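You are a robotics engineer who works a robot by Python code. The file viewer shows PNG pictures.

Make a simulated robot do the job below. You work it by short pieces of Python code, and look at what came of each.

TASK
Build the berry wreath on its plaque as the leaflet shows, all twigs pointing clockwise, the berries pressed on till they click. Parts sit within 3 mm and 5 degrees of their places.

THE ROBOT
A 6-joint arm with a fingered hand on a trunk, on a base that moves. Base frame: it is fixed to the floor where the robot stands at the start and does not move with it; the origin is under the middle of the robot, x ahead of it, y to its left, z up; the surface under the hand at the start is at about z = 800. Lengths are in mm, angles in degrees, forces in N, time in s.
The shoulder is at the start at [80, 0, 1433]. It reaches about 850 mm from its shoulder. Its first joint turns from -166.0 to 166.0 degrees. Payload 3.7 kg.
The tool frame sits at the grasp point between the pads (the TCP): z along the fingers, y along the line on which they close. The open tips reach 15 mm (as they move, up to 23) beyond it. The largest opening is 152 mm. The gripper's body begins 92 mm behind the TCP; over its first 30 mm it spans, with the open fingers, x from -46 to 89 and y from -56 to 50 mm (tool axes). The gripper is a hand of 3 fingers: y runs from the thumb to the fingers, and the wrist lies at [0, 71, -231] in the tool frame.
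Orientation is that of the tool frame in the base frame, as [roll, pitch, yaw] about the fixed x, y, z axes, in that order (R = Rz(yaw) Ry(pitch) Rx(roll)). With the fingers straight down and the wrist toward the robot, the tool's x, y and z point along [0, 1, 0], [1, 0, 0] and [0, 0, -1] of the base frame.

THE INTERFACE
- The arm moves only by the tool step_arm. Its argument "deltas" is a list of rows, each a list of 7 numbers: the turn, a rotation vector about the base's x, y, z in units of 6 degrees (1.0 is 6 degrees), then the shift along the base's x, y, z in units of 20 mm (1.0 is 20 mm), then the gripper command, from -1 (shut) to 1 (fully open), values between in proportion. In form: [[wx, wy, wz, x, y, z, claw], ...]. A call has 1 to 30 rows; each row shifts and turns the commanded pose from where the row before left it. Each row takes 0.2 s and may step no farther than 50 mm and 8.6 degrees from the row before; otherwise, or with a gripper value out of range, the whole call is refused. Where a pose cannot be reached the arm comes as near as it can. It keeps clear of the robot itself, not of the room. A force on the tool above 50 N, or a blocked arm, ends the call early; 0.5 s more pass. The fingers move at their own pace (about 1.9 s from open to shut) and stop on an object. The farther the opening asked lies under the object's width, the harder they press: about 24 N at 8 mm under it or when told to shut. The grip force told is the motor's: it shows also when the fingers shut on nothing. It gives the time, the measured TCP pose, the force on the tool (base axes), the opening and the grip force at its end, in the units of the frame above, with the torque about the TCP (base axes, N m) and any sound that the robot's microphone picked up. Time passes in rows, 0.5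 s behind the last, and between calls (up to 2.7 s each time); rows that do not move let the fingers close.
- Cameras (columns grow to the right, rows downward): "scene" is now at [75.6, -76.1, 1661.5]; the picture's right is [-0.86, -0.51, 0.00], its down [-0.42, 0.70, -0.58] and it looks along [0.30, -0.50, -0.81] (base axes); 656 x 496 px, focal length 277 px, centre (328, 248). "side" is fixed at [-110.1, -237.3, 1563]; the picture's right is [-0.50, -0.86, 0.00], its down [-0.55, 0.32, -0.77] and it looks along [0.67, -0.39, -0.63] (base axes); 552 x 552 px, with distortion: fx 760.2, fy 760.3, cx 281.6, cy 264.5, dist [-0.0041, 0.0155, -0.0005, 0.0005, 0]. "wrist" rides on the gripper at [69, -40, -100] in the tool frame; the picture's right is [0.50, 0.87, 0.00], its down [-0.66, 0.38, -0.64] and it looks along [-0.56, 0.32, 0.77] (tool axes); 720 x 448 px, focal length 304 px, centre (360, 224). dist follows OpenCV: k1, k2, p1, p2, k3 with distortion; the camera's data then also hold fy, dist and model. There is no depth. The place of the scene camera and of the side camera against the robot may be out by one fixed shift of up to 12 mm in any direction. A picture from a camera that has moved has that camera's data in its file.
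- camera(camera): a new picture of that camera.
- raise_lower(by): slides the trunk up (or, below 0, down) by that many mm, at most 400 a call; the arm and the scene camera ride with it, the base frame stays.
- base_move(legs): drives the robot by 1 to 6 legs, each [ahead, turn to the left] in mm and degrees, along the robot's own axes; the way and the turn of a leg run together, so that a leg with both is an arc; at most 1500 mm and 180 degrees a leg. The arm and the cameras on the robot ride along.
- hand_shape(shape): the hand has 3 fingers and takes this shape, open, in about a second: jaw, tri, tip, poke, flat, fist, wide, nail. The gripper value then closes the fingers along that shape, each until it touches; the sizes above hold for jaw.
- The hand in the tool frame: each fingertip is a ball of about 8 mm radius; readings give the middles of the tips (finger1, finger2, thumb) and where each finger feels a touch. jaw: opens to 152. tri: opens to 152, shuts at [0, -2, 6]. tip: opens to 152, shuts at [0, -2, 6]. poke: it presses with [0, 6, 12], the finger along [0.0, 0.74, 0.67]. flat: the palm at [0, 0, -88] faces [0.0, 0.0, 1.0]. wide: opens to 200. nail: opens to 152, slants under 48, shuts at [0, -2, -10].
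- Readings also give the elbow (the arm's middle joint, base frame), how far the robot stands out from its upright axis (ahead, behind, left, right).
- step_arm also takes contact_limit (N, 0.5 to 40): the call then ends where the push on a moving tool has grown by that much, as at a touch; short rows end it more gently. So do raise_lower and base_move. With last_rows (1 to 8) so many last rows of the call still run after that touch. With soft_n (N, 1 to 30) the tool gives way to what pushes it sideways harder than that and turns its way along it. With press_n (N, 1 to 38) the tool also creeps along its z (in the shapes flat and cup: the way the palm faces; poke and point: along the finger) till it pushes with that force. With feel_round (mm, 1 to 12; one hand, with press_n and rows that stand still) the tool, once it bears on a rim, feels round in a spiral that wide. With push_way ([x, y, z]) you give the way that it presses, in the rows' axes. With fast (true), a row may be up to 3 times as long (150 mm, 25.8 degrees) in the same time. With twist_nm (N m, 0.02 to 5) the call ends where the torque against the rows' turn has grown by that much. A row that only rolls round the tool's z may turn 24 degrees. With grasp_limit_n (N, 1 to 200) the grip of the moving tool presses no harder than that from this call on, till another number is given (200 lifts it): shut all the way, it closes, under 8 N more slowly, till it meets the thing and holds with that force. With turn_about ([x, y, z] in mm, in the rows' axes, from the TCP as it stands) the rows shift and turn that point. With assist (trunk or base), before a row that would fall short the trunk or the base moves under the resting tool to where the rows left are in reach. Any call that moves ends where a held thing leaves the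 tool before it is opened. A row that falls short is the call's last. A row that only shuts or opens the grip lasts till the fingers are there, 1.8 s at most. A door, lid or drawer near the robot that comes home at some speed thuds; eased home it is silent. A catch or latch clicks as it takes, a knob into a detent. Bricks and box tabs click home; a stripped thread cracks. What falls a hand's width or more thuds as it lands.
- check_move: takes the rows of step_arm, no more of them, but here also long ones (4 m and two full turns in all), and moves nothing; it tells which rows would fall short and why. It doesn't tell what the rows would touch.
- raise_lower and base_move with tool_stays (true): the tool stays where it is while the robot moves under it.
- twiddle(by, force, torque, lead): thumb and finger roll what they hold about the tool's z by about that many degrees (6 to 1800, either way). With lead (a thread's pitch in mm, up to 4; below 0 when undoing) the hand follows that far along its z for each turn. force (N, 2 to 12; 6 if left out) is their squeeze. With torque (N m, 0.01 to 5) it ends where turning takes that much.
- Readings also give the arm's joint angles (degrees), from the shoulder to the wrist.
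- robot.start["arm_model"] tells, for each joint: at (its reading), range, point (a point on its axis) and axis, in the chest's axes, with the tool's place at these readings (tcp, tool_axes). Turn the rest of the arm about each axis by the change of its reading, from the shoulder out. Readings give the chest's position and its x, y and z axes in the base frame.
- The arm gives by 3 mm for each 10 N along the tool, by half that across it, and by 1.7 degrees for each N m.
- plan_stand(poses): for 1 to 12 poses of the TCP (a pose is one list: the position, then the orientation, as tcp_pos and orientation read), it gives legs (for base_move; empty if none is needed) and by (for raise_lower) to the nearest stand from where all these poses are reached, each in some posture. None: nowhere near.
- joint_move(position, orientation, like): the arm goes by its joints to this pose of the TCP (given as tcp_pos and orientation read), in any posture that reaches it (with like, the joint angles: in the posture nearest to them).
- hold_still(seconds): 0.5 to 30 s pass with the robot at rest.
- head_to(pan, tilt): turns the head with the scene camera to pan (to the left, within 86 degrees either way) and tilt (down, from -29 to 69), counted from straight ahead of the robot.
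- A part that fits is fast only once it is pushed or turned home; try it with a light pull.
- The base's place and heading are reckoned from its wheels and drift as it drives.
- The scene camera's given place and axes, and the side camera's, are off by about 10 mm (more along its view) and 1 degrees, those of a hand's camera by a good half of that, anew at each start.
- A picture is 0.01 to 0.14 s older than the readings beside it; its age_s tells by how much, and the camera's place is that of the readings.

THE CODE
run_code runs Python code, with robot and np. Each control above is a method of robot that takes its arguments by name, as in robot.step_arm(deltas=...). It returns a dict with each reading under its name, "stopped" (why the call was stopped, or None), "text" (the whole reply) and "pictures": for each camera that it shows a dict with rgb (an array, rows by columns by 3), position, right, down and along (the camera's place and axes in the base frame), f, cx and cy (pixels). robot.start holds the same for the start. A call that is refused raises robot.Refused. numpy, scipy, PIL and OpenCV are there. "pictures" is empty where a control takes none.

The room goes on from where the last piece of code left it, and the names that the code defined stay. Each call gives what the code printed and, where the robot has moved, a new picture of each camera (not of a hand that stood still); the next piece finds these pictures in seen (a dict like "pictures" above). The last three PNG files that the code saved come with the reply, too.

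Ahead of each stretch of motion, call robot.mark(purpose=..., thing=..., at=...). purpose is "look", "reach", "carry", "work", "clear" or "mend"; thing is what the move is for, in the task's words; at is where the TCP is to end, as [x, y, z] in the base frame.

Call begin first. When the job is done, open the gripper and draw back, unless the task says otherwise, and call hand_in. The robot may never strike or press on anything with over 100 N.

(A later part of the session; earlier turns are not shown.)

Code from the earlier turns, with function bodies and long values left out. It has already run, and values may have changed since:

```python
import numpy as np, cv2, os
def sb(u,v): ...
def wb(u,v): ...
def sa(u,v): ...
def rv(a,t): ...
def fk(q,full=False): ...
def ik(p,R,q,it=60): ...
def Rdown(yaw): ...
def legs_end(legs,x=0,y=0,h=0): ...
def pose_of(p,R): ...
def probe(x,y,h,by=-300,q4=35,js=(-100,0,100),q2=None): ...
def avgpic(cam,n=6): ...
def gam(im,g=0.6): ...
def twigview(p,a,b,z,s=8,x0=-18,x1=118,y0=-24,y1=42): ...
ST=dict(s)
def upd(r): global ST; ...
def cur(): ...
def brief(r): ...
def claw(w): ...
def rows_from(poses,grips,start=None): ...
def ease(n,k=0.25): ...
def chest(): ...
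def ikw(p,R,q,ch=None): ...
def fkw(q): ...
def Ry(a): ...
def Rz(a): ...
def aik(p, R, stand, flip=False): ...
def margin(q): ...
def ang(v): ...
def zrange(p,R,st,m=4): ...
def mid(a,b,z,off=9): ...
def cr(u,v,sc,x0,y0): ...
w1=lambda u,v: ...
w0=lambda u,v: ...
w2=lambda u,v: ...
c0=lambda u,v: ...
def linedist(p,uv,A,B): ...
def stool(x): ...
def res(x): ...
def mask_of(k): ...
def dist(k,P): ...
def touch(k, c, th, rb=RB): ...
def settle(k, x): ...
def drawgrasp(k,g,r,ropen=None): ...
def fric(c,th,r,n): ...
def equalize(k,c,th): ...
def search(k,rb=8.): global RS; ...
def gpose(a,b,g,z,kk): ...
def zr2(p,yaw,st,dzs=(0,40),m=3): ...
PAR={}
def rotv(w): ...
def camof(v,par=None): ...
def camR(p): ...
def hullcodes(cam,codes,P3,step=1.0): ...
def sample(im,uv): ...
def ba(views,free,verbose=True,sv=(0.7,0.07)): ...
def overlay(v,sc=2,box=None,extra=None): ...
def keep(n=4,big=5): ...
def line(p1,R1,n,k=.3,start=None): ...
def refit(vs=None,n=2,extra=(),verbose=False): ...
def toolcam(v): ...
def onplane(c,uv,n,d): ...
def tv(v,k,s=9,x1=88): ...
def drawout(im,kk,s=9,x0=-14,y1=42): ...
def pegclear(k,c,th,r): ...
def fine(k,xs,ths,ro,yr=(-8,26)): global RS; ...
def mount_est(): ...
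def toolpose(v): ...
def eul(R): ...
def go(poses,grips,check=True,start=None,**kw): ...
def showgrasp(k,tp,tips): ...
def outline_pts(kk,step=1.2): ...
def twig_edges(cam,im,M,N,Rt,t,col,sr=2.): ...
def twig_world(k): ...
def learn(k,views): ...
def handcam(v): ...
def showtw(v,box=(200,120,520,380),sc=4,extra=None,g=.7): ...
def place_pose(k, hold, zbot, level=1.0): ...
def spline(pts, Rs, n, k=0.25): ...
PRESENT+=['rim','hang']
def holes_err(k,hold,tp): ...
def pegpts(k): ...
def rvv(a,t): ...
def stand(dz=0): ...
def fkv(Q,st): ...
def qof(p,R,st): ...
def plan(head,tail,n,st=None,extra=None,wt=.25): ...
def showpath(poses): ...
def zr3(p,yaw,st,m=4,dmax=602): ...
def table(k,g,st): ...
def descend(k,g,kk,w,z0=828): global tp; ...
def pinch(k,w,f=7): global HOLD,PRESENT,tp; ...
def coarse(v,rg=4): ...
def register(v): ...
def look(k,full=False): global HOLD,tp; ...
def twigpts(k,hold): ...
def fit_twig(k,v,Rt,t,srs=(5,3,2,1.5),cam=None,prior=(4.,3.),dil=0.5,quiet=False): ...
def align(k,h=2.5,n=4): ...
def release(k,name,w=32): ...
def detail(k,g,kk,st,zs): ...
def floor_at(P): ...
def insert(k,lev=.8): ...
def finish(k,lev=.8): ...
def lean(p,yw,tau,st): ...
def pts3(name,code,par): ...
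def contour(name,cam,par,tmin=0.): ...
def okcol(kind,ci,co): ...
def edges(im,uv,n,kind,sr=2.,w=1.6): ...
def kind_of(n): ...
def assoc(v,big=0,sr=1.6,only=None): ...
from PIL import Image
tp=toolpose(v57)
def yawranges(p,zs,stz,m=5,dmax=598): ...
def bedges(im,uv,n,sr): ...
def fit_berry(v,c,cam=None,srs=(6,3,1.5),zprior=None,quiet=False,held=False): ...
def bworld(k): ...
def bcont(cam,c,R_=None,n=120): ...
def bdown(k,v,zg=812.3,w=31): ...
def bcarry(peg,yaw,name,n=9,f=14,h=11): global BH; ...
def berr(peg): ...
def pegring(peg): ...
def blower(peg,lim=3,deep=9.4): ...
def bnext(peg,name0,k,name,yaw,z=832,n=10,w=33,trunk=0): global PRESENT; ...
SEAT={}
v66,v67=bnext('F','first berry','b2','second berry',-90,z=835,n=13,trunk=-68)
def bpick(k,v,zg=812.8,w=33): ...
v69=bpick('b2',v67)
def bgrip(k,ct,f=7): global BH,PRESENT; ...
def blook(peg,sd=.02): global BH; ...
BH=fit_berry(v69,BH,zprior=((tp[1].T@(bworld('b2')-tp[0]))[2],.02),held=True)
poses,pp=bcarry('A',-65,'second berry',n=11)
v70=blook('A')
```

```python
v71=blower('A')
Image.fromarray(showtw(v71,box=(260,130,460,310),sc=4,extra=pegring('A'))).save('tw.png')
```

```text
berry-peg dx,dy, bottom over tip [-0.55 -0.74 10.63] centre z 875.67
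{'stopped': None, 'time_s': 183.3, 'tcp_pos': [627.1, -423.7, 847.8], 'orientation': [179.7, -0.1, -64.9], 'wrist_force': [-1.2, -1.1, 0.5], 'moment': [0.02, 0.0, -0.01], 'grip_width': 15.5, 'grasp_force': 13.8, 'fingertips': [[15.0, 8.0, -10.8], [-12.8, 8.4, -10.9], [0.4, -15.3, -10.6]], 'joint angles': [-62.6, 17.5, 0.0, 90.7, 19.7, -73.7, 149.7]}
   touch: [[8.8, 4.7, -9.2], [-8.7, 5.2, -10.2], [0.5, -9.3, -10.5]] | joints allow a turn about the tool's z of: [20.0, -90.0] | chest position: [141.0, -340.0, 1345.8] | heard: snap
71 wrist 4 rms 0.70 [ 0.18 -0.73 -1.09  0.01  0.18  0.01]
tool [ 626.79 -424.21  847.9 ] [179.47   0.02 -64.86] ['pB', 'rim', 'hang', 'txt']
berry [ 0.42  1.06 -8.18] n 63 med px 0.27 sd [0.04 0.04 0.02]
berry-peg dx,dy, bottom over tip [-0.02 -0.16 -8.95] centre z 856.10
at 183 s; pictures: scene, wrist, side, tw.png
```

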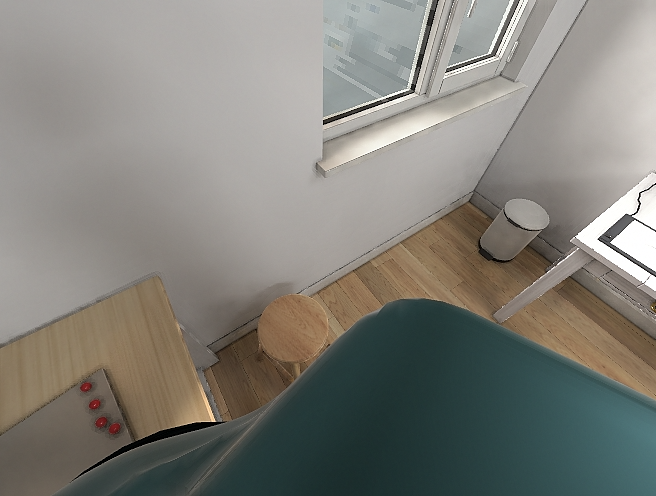

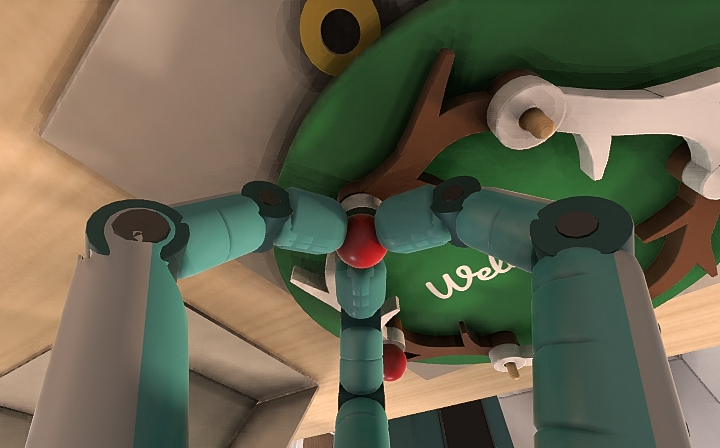

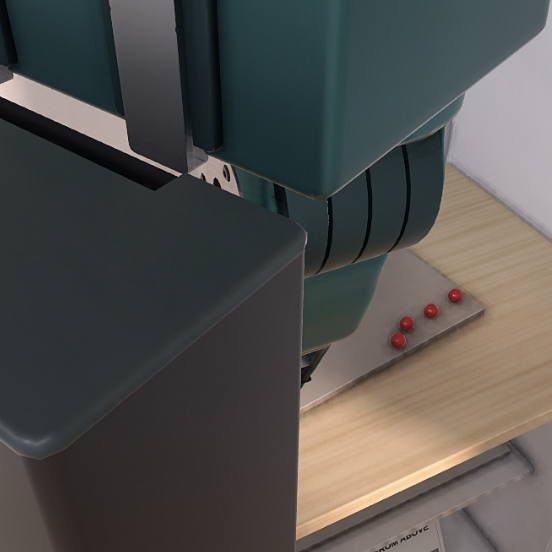

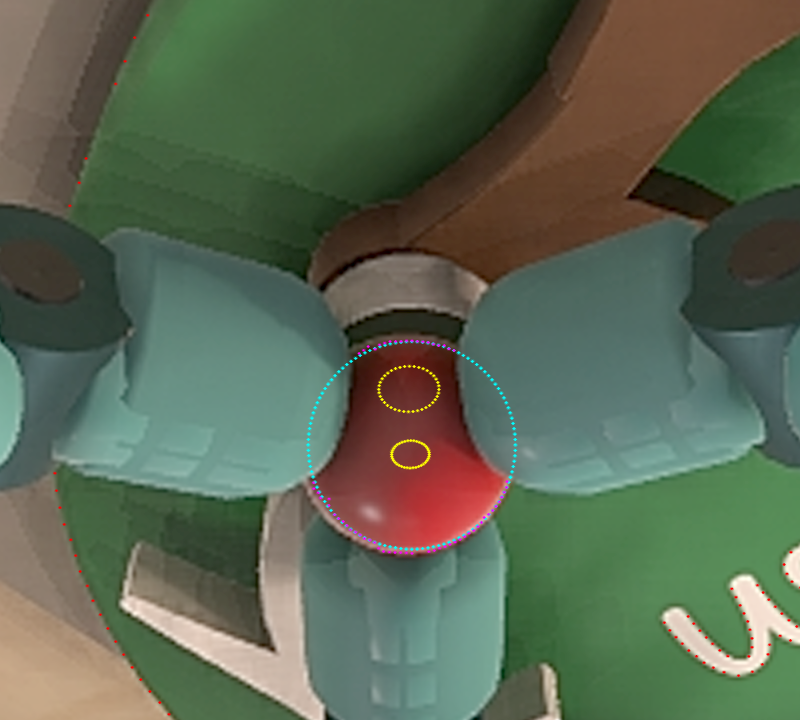

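```python
def bpress(peg,name,net=.8):
    F=np.array(ST['wrist_force']);lat=np.clip(F[:2]*.2,-.4,.4)
    robot.mark(purpose='work',thing=name,at=[float(tp[0][0]),float(tp[0][1]),847])
    r=upd(robot.step_arm(deltas=[[0,0,0,lat[0]/20,lat[1]/20,-1.6/20,-1],[0,0,0,0,0,-1.3/20,-1],[0,0,0,0,0,0,-1],[0,0,0,0,0,0,-1]]));brief(r)
    Fz=r['wrist_force'][2] if 'mean force' not in r else (r['wrist_force'][2]+r['mean force'][2])/2
    up=2.9+net
    r=upd(robot.step_arm(deltas=[[0,0,0,0,0,d*up/20,-1] for d in (.45,.37,.18,0,0,0)]));brief(r)
    return blook(peg)
v72=bpress('A','second berry')
```

```text
{'stopped': None, 'time_s': 184.6, 'tcp_pos': [625.6, -423.3, 847.4], 'orientation': [179.7, -0.3, -65.0], 'wrist_force': [-1.7, -0.1, 3.8], 'moment': [0.0, -0.03, -0.01], 'grip_width': 15.7, 'grasp_force': 14.1, 'fingertips': [[15.0, 8.0, -10.8], [-12.8, 8.4, -10.9], [0.4, -15.3, -10.6]], 'joint angles': [-62.5, 17.5, 0.0, 90.6, 19.8, -73.4, 149.5]}
   mean force: [-1.19, -0.49, 4.26] | touch: [[9.2, 4.7, -10.5], [-7.6, 5.1, -10.2], [-0.4, -9.5, -10.2]] | joints allow a turn about the tool's z of: [20.0, -90.0] | chest position: [139.8, -340.2, 1345.4]
{'stopped': None, 'time_s': 186.3, 'tcp_pos': [626.6, -424.3, 847.7], 'orientation': [179.5, -0.1, -64.9], 'wrist_force': [-0.8, -0.1, -1.6], 'moment': [0.01, -0.03, -0.04], 'grip_width': 15.5, 'grasp_force': 13.9, 'fingertips': [[15.0, 8.0, -10.8], [-12.8, 8.4, -10.9], [0.4, -15.3, -10.6]], 'joint angles': [-62.6, 17.5, 0.0, 90.8, 19.7, -73.8, 149.7]}
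   mean force: [-0.16, -0.04, -1.98] | touch: [[8.4, 4.8, -9.0], [-7.7, 4.6, -8.6], [0.2, -10.0, -9.9]] | joints allow a turn about the tool's z of: [20.0, -90.0] | chest position: [141.4, -339.5, 1346.3]
72 wrist 4 rms 0.75 [ 0.14 -0.73 -1.02  0.01  0.16  0.01]
tool [ 626.54 -424.29  847.98] [179.47   0.03 -64.86] ['pB', 'rim', 'hang', 'txt']
berry [ 0.71  0.81 -8.19] n 66 med px 0.27 sd [0.05 0.04 0.02]
berry-peg dx,dy, bottom over tip [ 0.08 -0.4  -8.87] centre z 856.18
at 186 s; pictures: scene, wrist, side
```

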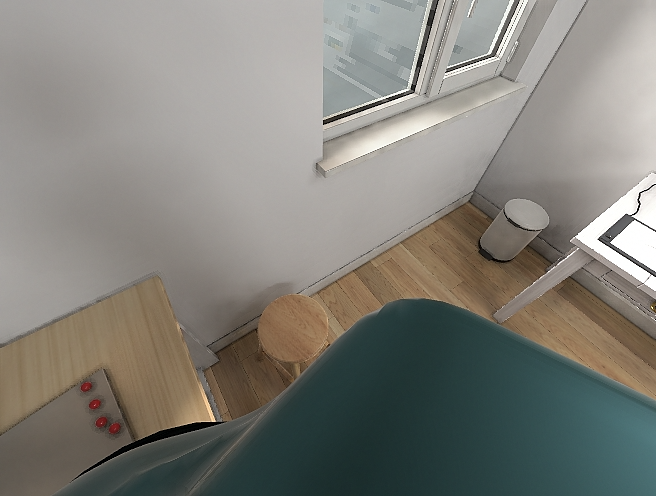

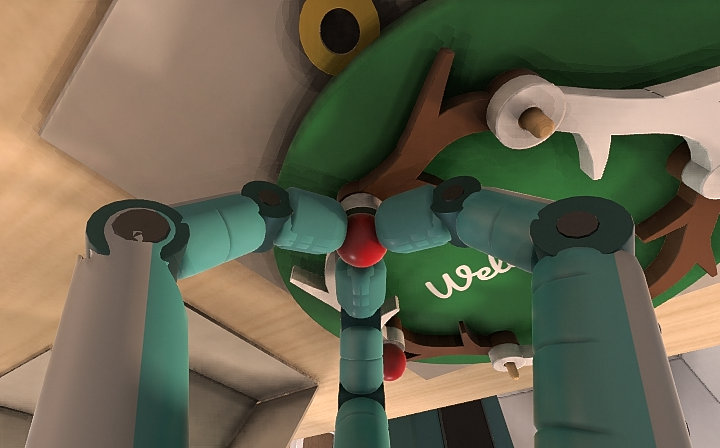

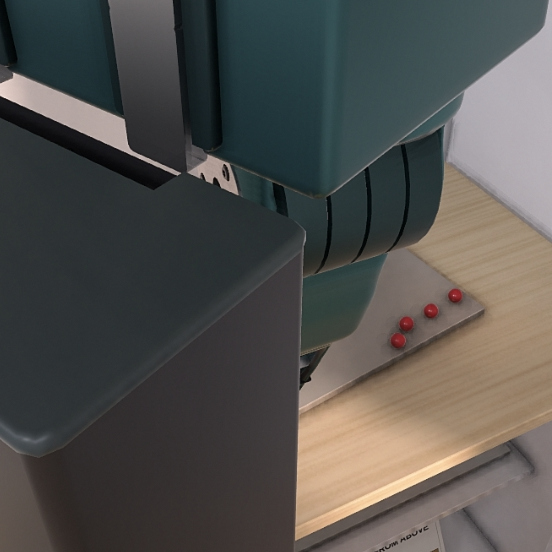

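```python
v73,v74=bnext('A','second berry','b3','third berry',-83,z=834,n=12)
Image.fromarray(showtw(v73,box=(260,130,460,310),sc=4,extra=pegring('A'))).save('tw.png')
```

```text
rows 18 max turn 2.0 step 35.1 tilt nan length 428 q min [-62.37  15.89  87.52  19.42 -94.34 117.81] max [ -9.11  18.66 101.98  36.05 -73.86 151.61] clear 1.2 ymax -381 xmax 709 elbow 1028
    [ 627. -424.  854.] [179.   0. -65.]
    [ 627. -424.  879.] [179.   0. -65.]
    [ 610. -458.  889.] [179.   1. -66.]
    [ 582. -512.  889.] [177.   2. -68.]
    [ 549. -572.  886.] [177.   2. -72.]
    [ 515. -633.  882.] [177.   2. -75.]
    [ 481. -689.  876.] [178.   2. -79.]
    [ 454. -734.  865.] [180.   0. -82.]
    [ 446. -746.  841.] [-180.   -0.  -83.]
    [ 446. -746.  834.] [-180.   -0.  -83.]
{'stopped': None, 'time_s': 187.7, 'tcp_pos': [626.8, -424.8, 849.2], 'orientation': [179.5, -0.1, -64.9], 'wrist_force': [0.1, 0.6, 0.0], 'moment': [0.02, 0.0, -0.03], 'grip_width': 32.1, 'grasp_force': 0.1, 'fingertips': [[20.5, 12.0, -9.3], [-21.1, 12.5, -10.2], [0.1, -24.6, -9.8]], 'joint angles': [-62.6, 17.5, 0.0, 90.9, 19.7, -73.9, 149.7]}
   mean force: [-0.02, -0.05, -0.67] | joints allow a turn about the tool's z of: [20.0, -90.0] | chest position: [141.2, -339.5, 1346.3]
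73 wrist 4 rms 0.68 [-0.43 -0.21 -0.23  0.04  0.14  0.02]
tool [ 626.76 -424.24  848.76] [179.44  -0.   -64.86] ['pB', 'rim', 'hang', 'txt']
berry [ 627.68 -425.99  857.84] n 114 med px 0.14 sd [0.11 0.06 0.14]
seated [  1.58  -1.14 857.84]
{'stopped': None, 'time_s': 191.7, 'tcp_pos': [445.3, -746.2, 834.8], 'orientation': [-179.6, 0.0, -83.2], 'wrist_force': [0.4, 0.8, -1.0], 'moment': [0.02, 0.01, 0.0], 'grip_width': 32.1, 'grasp_force': 0.0, 'fingertips': [[20.5, 12.0, -9.3], [-21.1, 12.5, -10.2], [0.1, -24.6, -9.8]], 'joint angles': [-9.1, 17.2, 0.0, 87.9, 36.3, -86.8, 118.1]}
   joints allow a turn about the tool's z of: [50.0, -50.0] | chest position: [141.0, -339.4, 1346.3]
74 wrist 3 rms 0.38 [-1.17 -0.44 -0.2  -0.02  0.08  0.08]
tool [ 445.62 -745.73  834.5 ] [-179.62    0.05  -83.16] ['b3', 'b4', 'rim']
at 192 s; pictures: scene, wrist, side, tw.png
```

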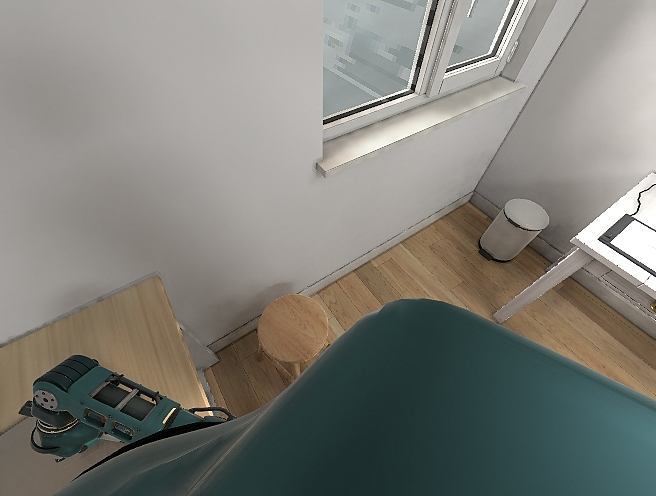

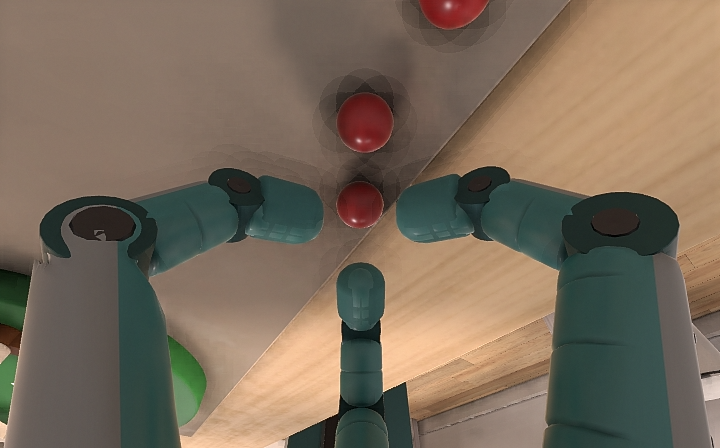

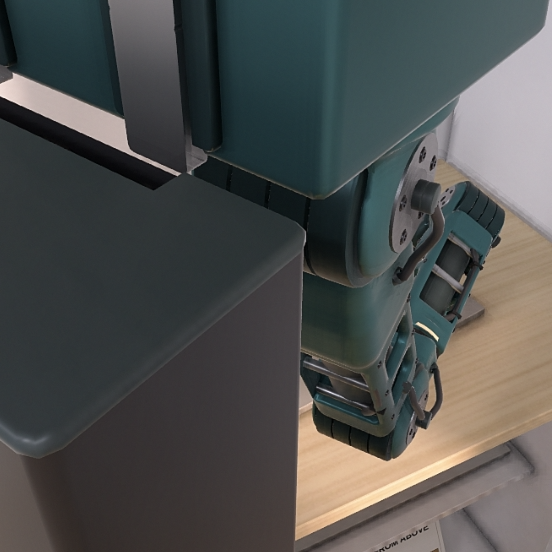

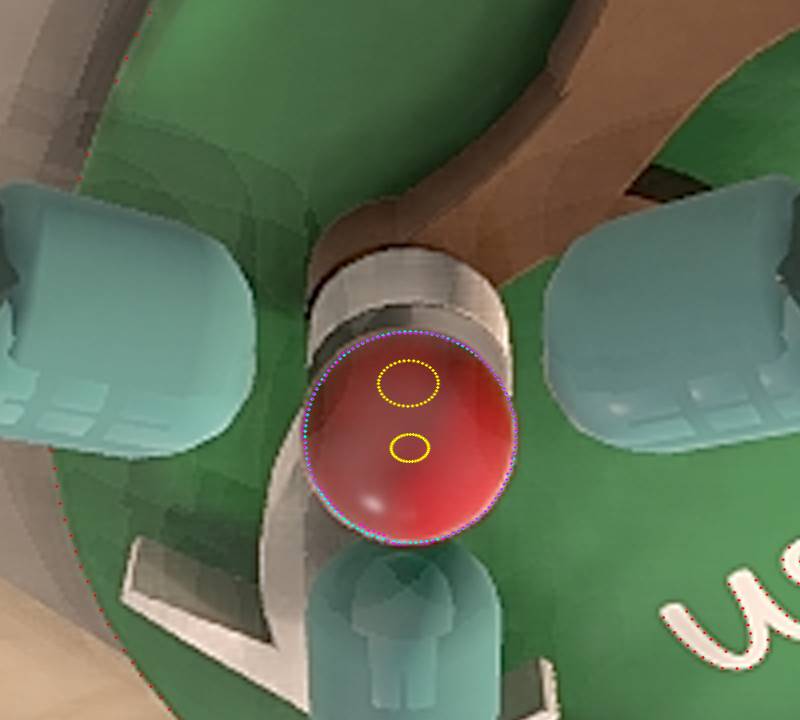

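```python
v76=bpick('b3',v74)
Image.fromarray(showtw(v76,box=(260,130,460,310),sc=4)).save('tw.png')
poses,pp=bcarry('E',-66,'third berry',n=10);showpath(poses)
```

```text
berry [ 445.53 -745.35  818.6 ] n 105 med px 0.15 sd [0.08 0.11 0.2 ]
{'stopped': None, 'time_s': 193.0, 'tcp_pos': [445.9, -745.2, 811.3], 'orientation': [179.6, 0.0, -83.3], 'wrist_force': [0.5, -0.2, -0.1], 'moment': [-0.01, 0.01, 0.0], 'grip_width': 32.1, 'grasp_force': 0.0, 'fingertips': [[20.5, 12.0, -9.3], [-21.1, 12.5, -10.2], [0.1, -24.6, -9.8]], 'joint angles': [-9.5, 17.0, 0.0, 83.5, 35.8, -83.2, 115.8]}
   joints allow a turn about the tool's z of: [50.0, -60.0] | chest position: [141.1, -339.6, 1346.3]
75 wrist 2 rms 0.29 [-0.03  0.14  0.22 -0.03  0.02 -0.09]
tool [ 445.62 -745.02  811.94] [179.65   0.14 -83.19] ['b4', 'rim']
berry [-0.    0.26 -6.39] n 80 med px 0.21 sd [0.13 0.07 0.17]
{'stopped': None, 'time_s': 194.6, 'tcp_pos': [446.0, -745.3, 811.7], 'orientation': [179.6, -0.1, -83.3], 'wrist_force': [-0.6, -0.4, -0.5], 'moment': [0.0, -0.03, -0.03], 'grip_width': 18.2, 'grasp_force': 7.0, 'fingertips': [[13.1, 7.9, -11.5], [-14.9, 7.9, -10.3], [-0.4, -16.9, -11.4]], 'joint angles': [-9.5, 17.0, 0.0, 83.6, 35.8, -83.2, 115.8]}
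   mean force: [0.21, -0.06, 0.07] | touch: [[9.3, 4.0, -9.5], [-8.3, 5.0, -10.2], [-1.0, -10.9, -10.1]] | joints allow a turn about the tool's z of: [50.0, -60.0] | chest position: [141.0, -339.5, 1346.3]
76 wrist 2 rms 0.34 [ 0.07  0.12 -0.19 -0.05  0.03 -0.07]
tool [ 445.76 -745.19  811.9 ] [179.67   0.05 -83.17] ['b4', 'rim']
berry [-0.   -0.69 -7.8 ] n 50 med px 0.18 sd [0.04 0.05 0.02]
rows 16 max turn 2.5 step 35.5 tilt nan length 374 q min [-55.83  -6.76  83.24  22.41 -97.75 115.53] max [ -9.38  17.73 127.99  35.88 -83.08 149.79] clear -2.6 ymax -392 xmax 551 elbow 1003
    [ 446. -745.  818.] [180.   0. -83.]
    [ 446. -745.  846.] [180.   0. -83.]
    [ 452. -707.  880.] [179.  -0. -82.]
    [ 459. -645.  890.] [178.   0. -79.]
    [ 465. -575.  892.] [177.   0. -76.]
    [ 468. -506.  891.] [178.   0. -72.]
    [ 470. -452.  886.] [179.   0. -67.]
    [ 471. -436.  872.] [-180.   -0.  -66.]
    [ 471. -436.  868.] [-180.   -0.  -66.]
at 195 s; pictures: scene, wrist, side, tw.png
```

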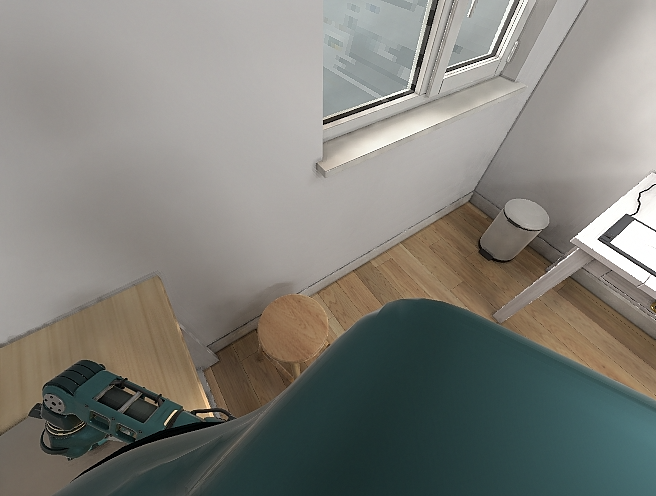

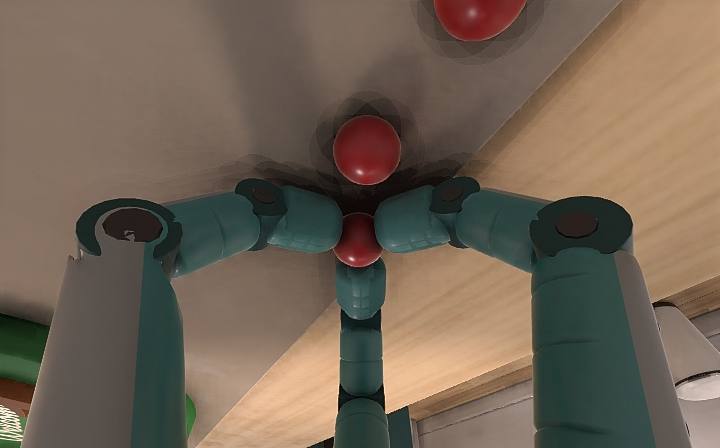

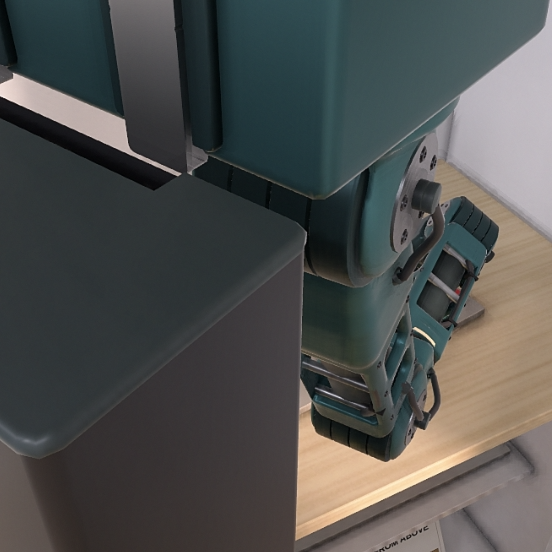

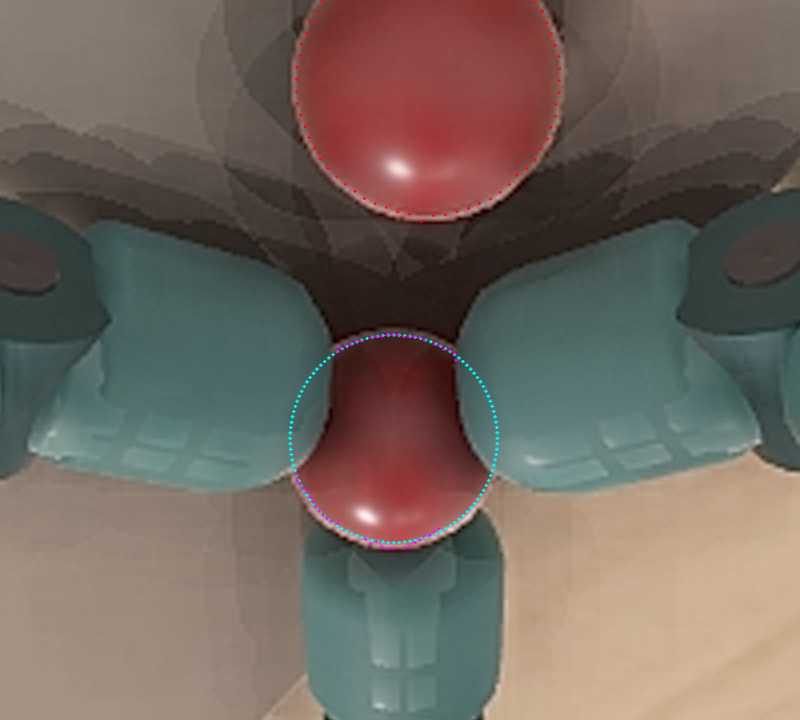

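```python
robot.mark(purpose='carry',thing='third berry',at=[float(pp[0]),float(pp[1]),848])
r=go(poses,-1,start=tp,grasp_limit_n=14)
v77=blook('E')
Image.fromarray(showtw(v77,box=(260,130,460,310),sc=5,extra=pegring('E'))).save('tw.png')
```

```text
{'stopped': None, 'time_s': 198.3, 'tcp_pos': [471.5, -434.1, 870.2], 'orientation': [-179.7, 0.0, -66.0], 'wrist_force': [0.6, 0.6, -0.2], 'moment': [0.02, -0.02, 0.0], 'grip_width': 16.9, 'grasp_force': 13.3, 'fingertips': [[12.1, 6.5, -11.9], [-12.7, 8.1, -10.5], [0.2, -15.3, -11.3]], 'joint angles': [-56.0, -6.8, 0.0, 125.9, 22.5, -85.0, 148.8]}
   touch: [[8.2, 3.5, -9.2], [-7.6, 5.6, -8.5], [-1.0, -10.6, -9.8]] | joints allow a turn about the tool's z of: [20.0, -50.0] | chest position: [141.1, -339.4, 1346.3]
77 wrist 2 rms 0.22 [-0.07  0.04  0.15 -0.03  0.04 -0.  ]
tool [ 471.28 -436.13  868.96] [-179.63   -0.04  -65.96] ['rim', 'txt']
berry [-0.79 -0.12 -7.8 ] n 51 med px 0.25 sd [0.06 0.05 0.02]
berry-peg dx,dy, bottom over tip [-0.3   0.66 11.72] centre z 876.76
at 198 s; pictures: scene, wrist, side, tw.png
```

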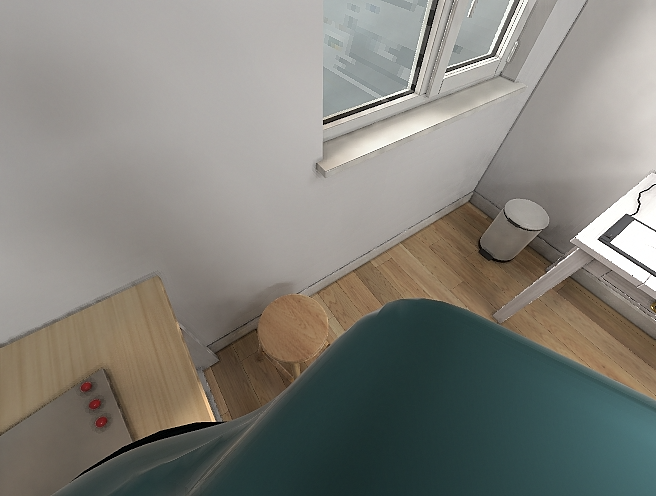

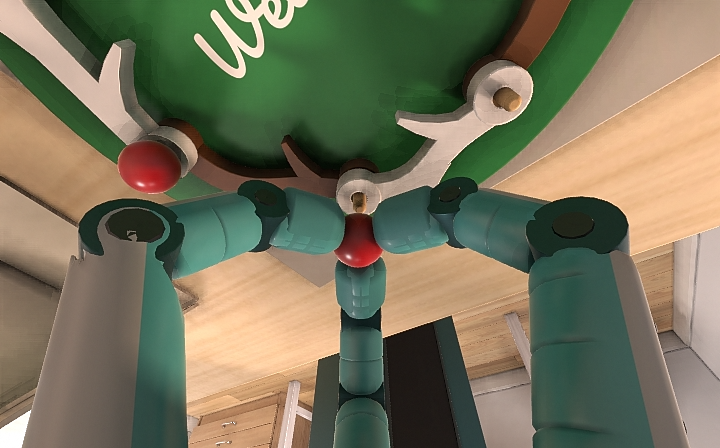

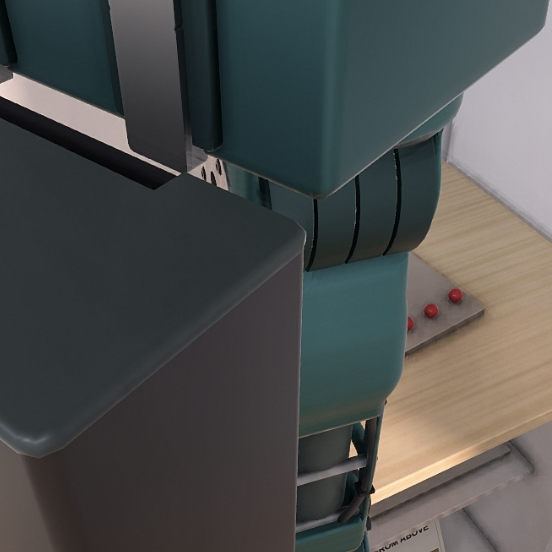

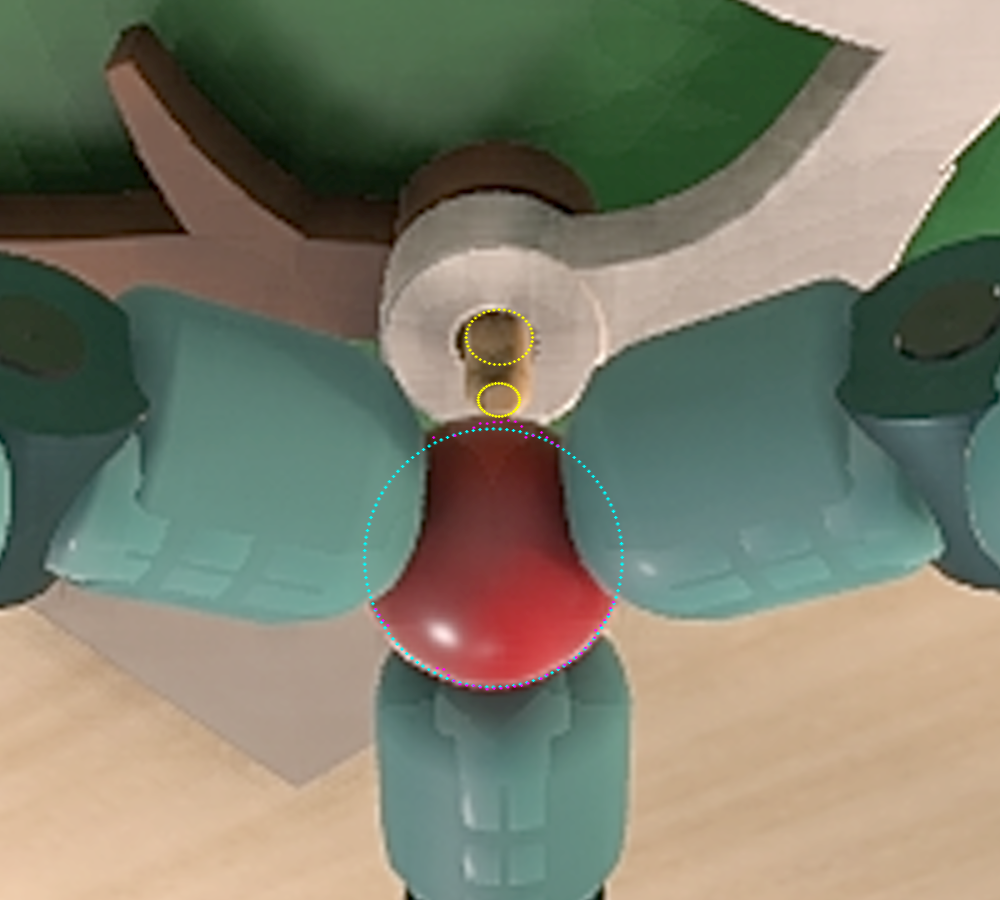

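```python
v78=blower('E')
if 'snap' in ST['text']: v79=bpress('E','third berry')
```

```text
berry-peg dx,dy, bottom over tip [-0.3   0.66 11.72] centre z 876.76
{'stopped': None, 'time_s': 200.6, 'tcp_pos': [470.8, -435.8, 848.0], 'orientation': [-179.6, -0.1, -66.0], 'wrist_force': [0.3, 0.2, 1.6], 'moment': [-0.01, 0.0, 0.0], 'grip_width': 16.3, 'grasp_force': 13.9, 'fingertips': [[12.1, 6.5, -11.9], [-12.7, 8.1, -10.5], [0.2, -15.3, -11.3]], 'joint angles': [-55.8, -8.0, 0.0, 122.3, 22.9, -80.7, 146.8]}
   touch: [[8.1, 3.6, -9.1], [-8.4, 4.9, -8.7], [-1.0, -11.7, -10.3]] | joints allow a turn about the tool's z of: [20.0, -60.0] | chest position: [141.0, -339.2, 1346.3] | heard: snap
78 wrist 2 rms 0.32 [-0.47 -0.42 -0.06  0.07 -0.04  0.01]
tool [ 470.95 -436.72  848.68] [-179.6    -0.08  -65.95] ['rim', 'txt']
berry [-0.75 -0.25 -7.8 ] n 44 med px 0.25 sd [0.07 0.04 0.02]
berry-peg dx,dy, bottom over tip [-0.51  0.08 -8.56] centre z 856.49
{'stopped': None, 'time_s': 201.9, 'tcp_pos': [470.8, -436.2, 847.6], 'orientation': [-179.5, -0.1, -66.0], 'wrist_force': [-2.9, 1.4, 6.3], 'moment': [0.0, 0.01, -0.03], 'grip_width': 16.5, 'grasp_force': 14.2, 'fingertips': [[12.1, 6.5, -11.9], [-12.7, 8.1, -10.5], [0.2, -15.3, -11.3]], 'joint angles': [-55.8, -8.0, 0.0, 122.0, 22.9, -80.3, 146.7]}
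   mean force: [-2.26, 1.64, 6.13] | touch: [[8.0, 3.6, -8.6], [-8.2, 4.8, -9.3], [0.4, -10.7, -11.2]] | joints allow a turn about the tool's z of: [20.0, -60.0] | chest position: [140.1, -339.1, 1346.0]
{'stopped': None, 'time_s': 203.6, 'tcp_pos': [470.4, -436.4, 847.8], 'orientation': [-179.7, 0.0, -66.0], 'wrist_force': [-1.6, 2.2, -1.0], 'moment': [-0.01, -0.04, -0.02], 'grip_width': 16.0, 'grasp_force': 14.1, 'fingertips': [[12.1, 6.5, -11.9], [-12.7, 8.1, -10.5], [0.2, -15.3, -11.3]], 'joint angles': [-55.9, -7.9, 0.0, 122.2, 22.8, -80.6, 146.8]}
   mean force: [-2.35, 1.59, -0.69] | touch: [[8.4, 4.1, -9.2], [-7.4, 5.0, -7.6], [-1.6, -11.4, -10.0]] | joints allow a turn about the tool's z of: [20.0, -60.0] | chest position: [140.9, -340.4, 1344.8]
79 wrist 2 rms 0.39 [-0.52 -0.31 -0.24  0.05 -0.03  0.01]
tool [ 471.04 -436.54  848.21] [-179.64   -0.09  -65.96] ['rim', 'txt']
berry [-0.44 -0.07 -7.8 ] n 48 med px 0.32 sd [0.07 0.05 0.02]
berry-peg dx,dy, bottom over tip [-0.44 -0.09 -9.03] centre z 856.01
at 204 s; pictures: scene, wrist, side
```

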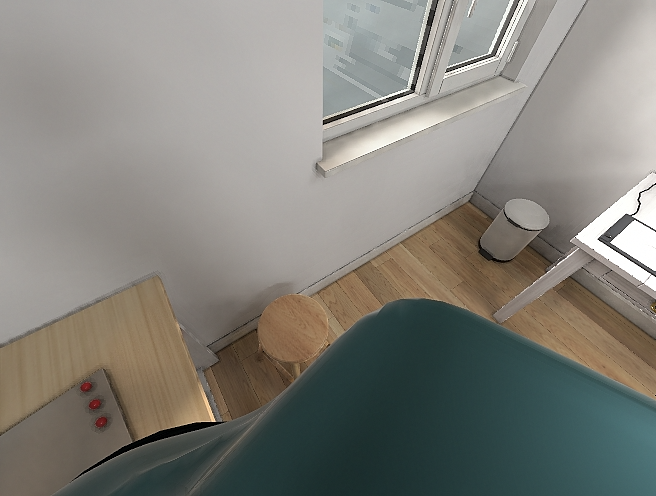

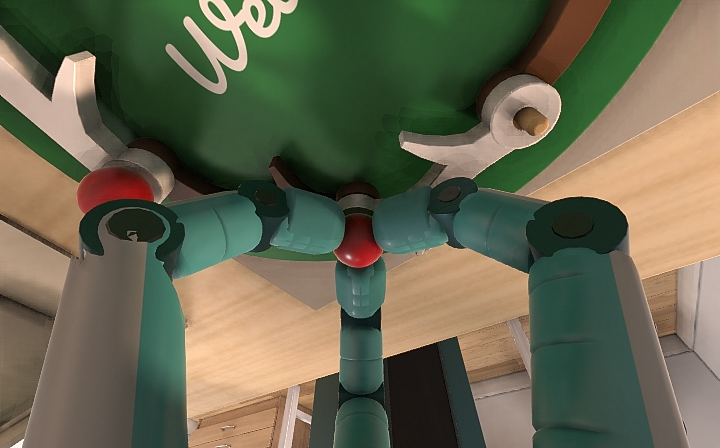

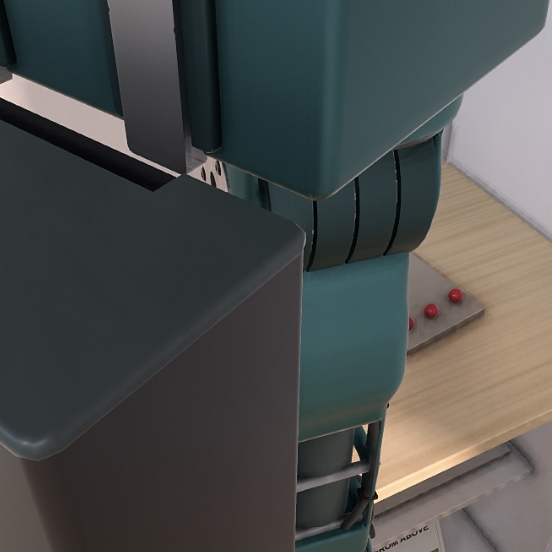

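```python
def bmore(peg,target=-2.):
    F=np.array(ST.get('mean force',ST['wrist_force']));lat=np.clip(F[:2]*.22,-.6,.6);up=np.clip((F[2]-target)/2.1,0,1.5)
    r=upd(robot.step_arm(deltas=[[0,0,0,lat[0]/20,lat[1]/20,up/20,-1]]+[[0,0,0,0,0,0,-1]]*3));brief(r);return blook(peg)
print([k for k in ST if 'mean' in k])
v80=bmore('E')
```

```text
['mean force']
{'stopped': None, 'time_s': 204.9, 'tcp_pos': [470.4, -436.3, 848.0], 'orientation': [-179.7, 0.0, -66.0], 'wrist_force': [-0.6, 0.5, -2.5], 'moment': [0.0, 0.02, -0.05], 'grip_width': 15.9, 'grasp_force': 14.2, 'fingertips': [[12.1, 6.5, -11.9], [-12.7, 8.1, -10.5], [0.2, -15.3, -11.3]], 'joint angles': [-55.9, -8.0, 0.0, 122.3, 22.8, -80.6, 146.9]}
   mean force: [-0.76, 0.21, -2.26] | touch: [[8.3, 3.7, -9.4], [-8.7, 4.7, -8.0], [-1.4, -11.0, -9.3]] | joints allow a turn about the tool's z of: [20.0, -60.0] | chest position: [141.3, -340.8, 1344.8]
80 wrist 2 rms 0.31 [-0.58 -0.25 -0.25  0.04 -0.04  0.02]
tool [ 471.   -436.48  848.37] [-179.63   -0.1   -65.97] ['rim', 'txt']
berry [-0.1  -0.13 -7.8 ] n 48 med px 0.21 sd [0.05 0.05 0.02]
berry-peg dx,dy, bottom over tip [-0.29 -0.31 -8.87] centre z 856.17
at 205 s; pictures: scene, wrist, side
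```

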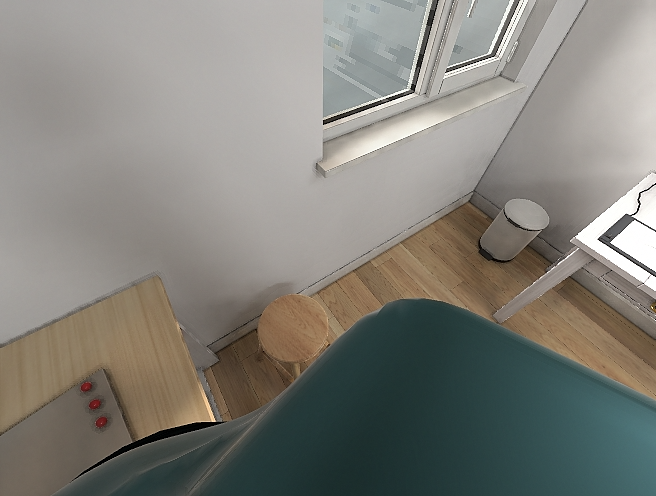

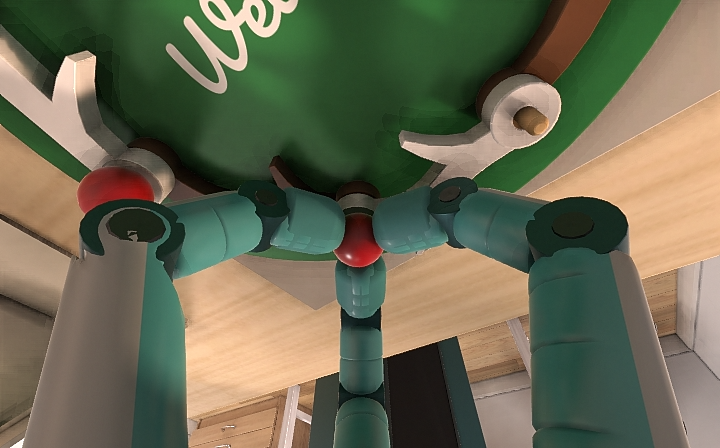

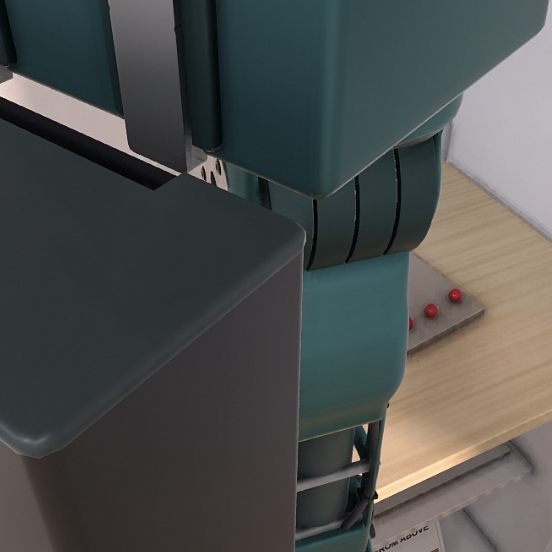

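```python
def bpress(peg,name):
    robot.mark(purpose='work',thing=name,at=[float(tp[0][0]),float(tp[0][1]),847])
    r=upd(robot.step_arm(deltas=[[0,0,0,0,0,-1.6/20,-1],[0,0,0,0,0,-1.3/20,-1],[0,0,0,0,0,0,-1],[0,0,0,0,0,0,-1]]));brief(r)
    F=np.array(r['mean force']);assert F[2]>2.5,'not bearing';up=(F[2]+2)/1.8;lat=np.clip(F[:2]*.2,-.6,.6)
    r=upd(robot.step_arm(deltas=[[0,0,0,d*lat[0]/20,d*lat[1]/20,d*up/20,-1] for d in (.45,.37,.18,0,0,0)]));brief(r)
    return blook(peg)
v81,v82=bnext('E','third berry','b4','fourth berry',-92,z=834,n=10)
Image.fromarray(showtw(v81,box=(260,130,460,310),sc=4,extra=pegring('E'))).save('tw.png')
```

```text
rows 16 max turn 3.5 step 38.8 tilt nan length 399 q min [-55.95  -8.13  80.61  22.49 -94.12 124.63] max [-10.17  22.51 128.22  32.83 -79.45 149.71] clear 1.1 ymax -393 xmax 551 elbow 1002
    [ 471. -436.  854.] [-180.   -0.  -66.]
    [ 471. -436.  879.] [-180.   -0.  -66.]
    [ 473. -480.  888.] [179.  -0. -71.]
    [ 474. -550.  887.] [177.  -0. -78.]
    [ 473. -627.  882.] [177.   0. -84.]
    [ 471. -701.  876.] [178.   0. -88.]
    [ 467. -760.  865.] [180.   0. -91.]
    [ 466. -777.  841.] [-180.   -0.  -92.]
    [ 466. -777.  834.] [-180.   -0.  -92.]
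{'stopped': None, 'time_s': 206.2, 'tcp_pos': [471.2, -436.0, 848.4], 'orientation': [-179.5, -0.1, -66.0], 'wrist_force': [0.3, 0.1, -0.5], 'moment': [0.05, 0.0, 0.04], 'grip_width': 31.8, 'grasp_force': 0.1, 'fingertips': [[21.8, 12.6, -9.9], [-20.8, 11.7, -9.8], [0.2, -25.3, -9.3]], 'joint angles': [-55.9, -7.9, 0.0, 122.4, 22.8, -80.8, 146.9]}
   mean force: [-0.3, 0.39, -0.42] | joints allow a turn about the tool's z of: [20.0, -60.0] | chest position: [141.2, -340.8, 1344.8]
81 wrist 2 rms 0.26 [-1.71  0.63  0.25  0.04 -0.01  0.03]
tool [ 471.15 -436.5   849.15] [-179.59   -0.08  -66.  ] ['rim', 'txt']
berry [ 472.3  -436.85  857.8 ] n 98 med px 0.28 sd [0.14 0.09 0.19]
seated [  0.98  -0.82 857.8 ]
{'stopped': None, 'time_s': 209.7, 'tcp_pos': [467.3, -776.7, 834.6], 'orientation': [179.8, -0.1, -92.0], 'wrist_force': [0.4, 0.2, 1.0], 'moment': [0.01, 0.03, -0.02], 'grip_width': 32.1, 'grasp_force': 0.1, 'fingertips': [[22.2, 12.7, -9.9], [-20.8, 11.7, -9.8], [0.2, -25.3, -9.3]], 'joint angles': [-10.3, 22.3, 0.0, 80.2, 32.5, -79.3, 124.6]}
   joints allow a turn about the tool's z of: [40.0, -300.0] | chest position: [141.2, -340.7, 1344.8]
82 wrist 3 rms 0.28 [-0.98  0.04  2.41 -0.03  0.03  0.03]
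tool [ 466.31 -777.31  835.24] [179.72  -0.12 -91.95] ['b4', 'b5', 'rim']
at 210 s; pictures: scene, wrist, side, tw.png
```

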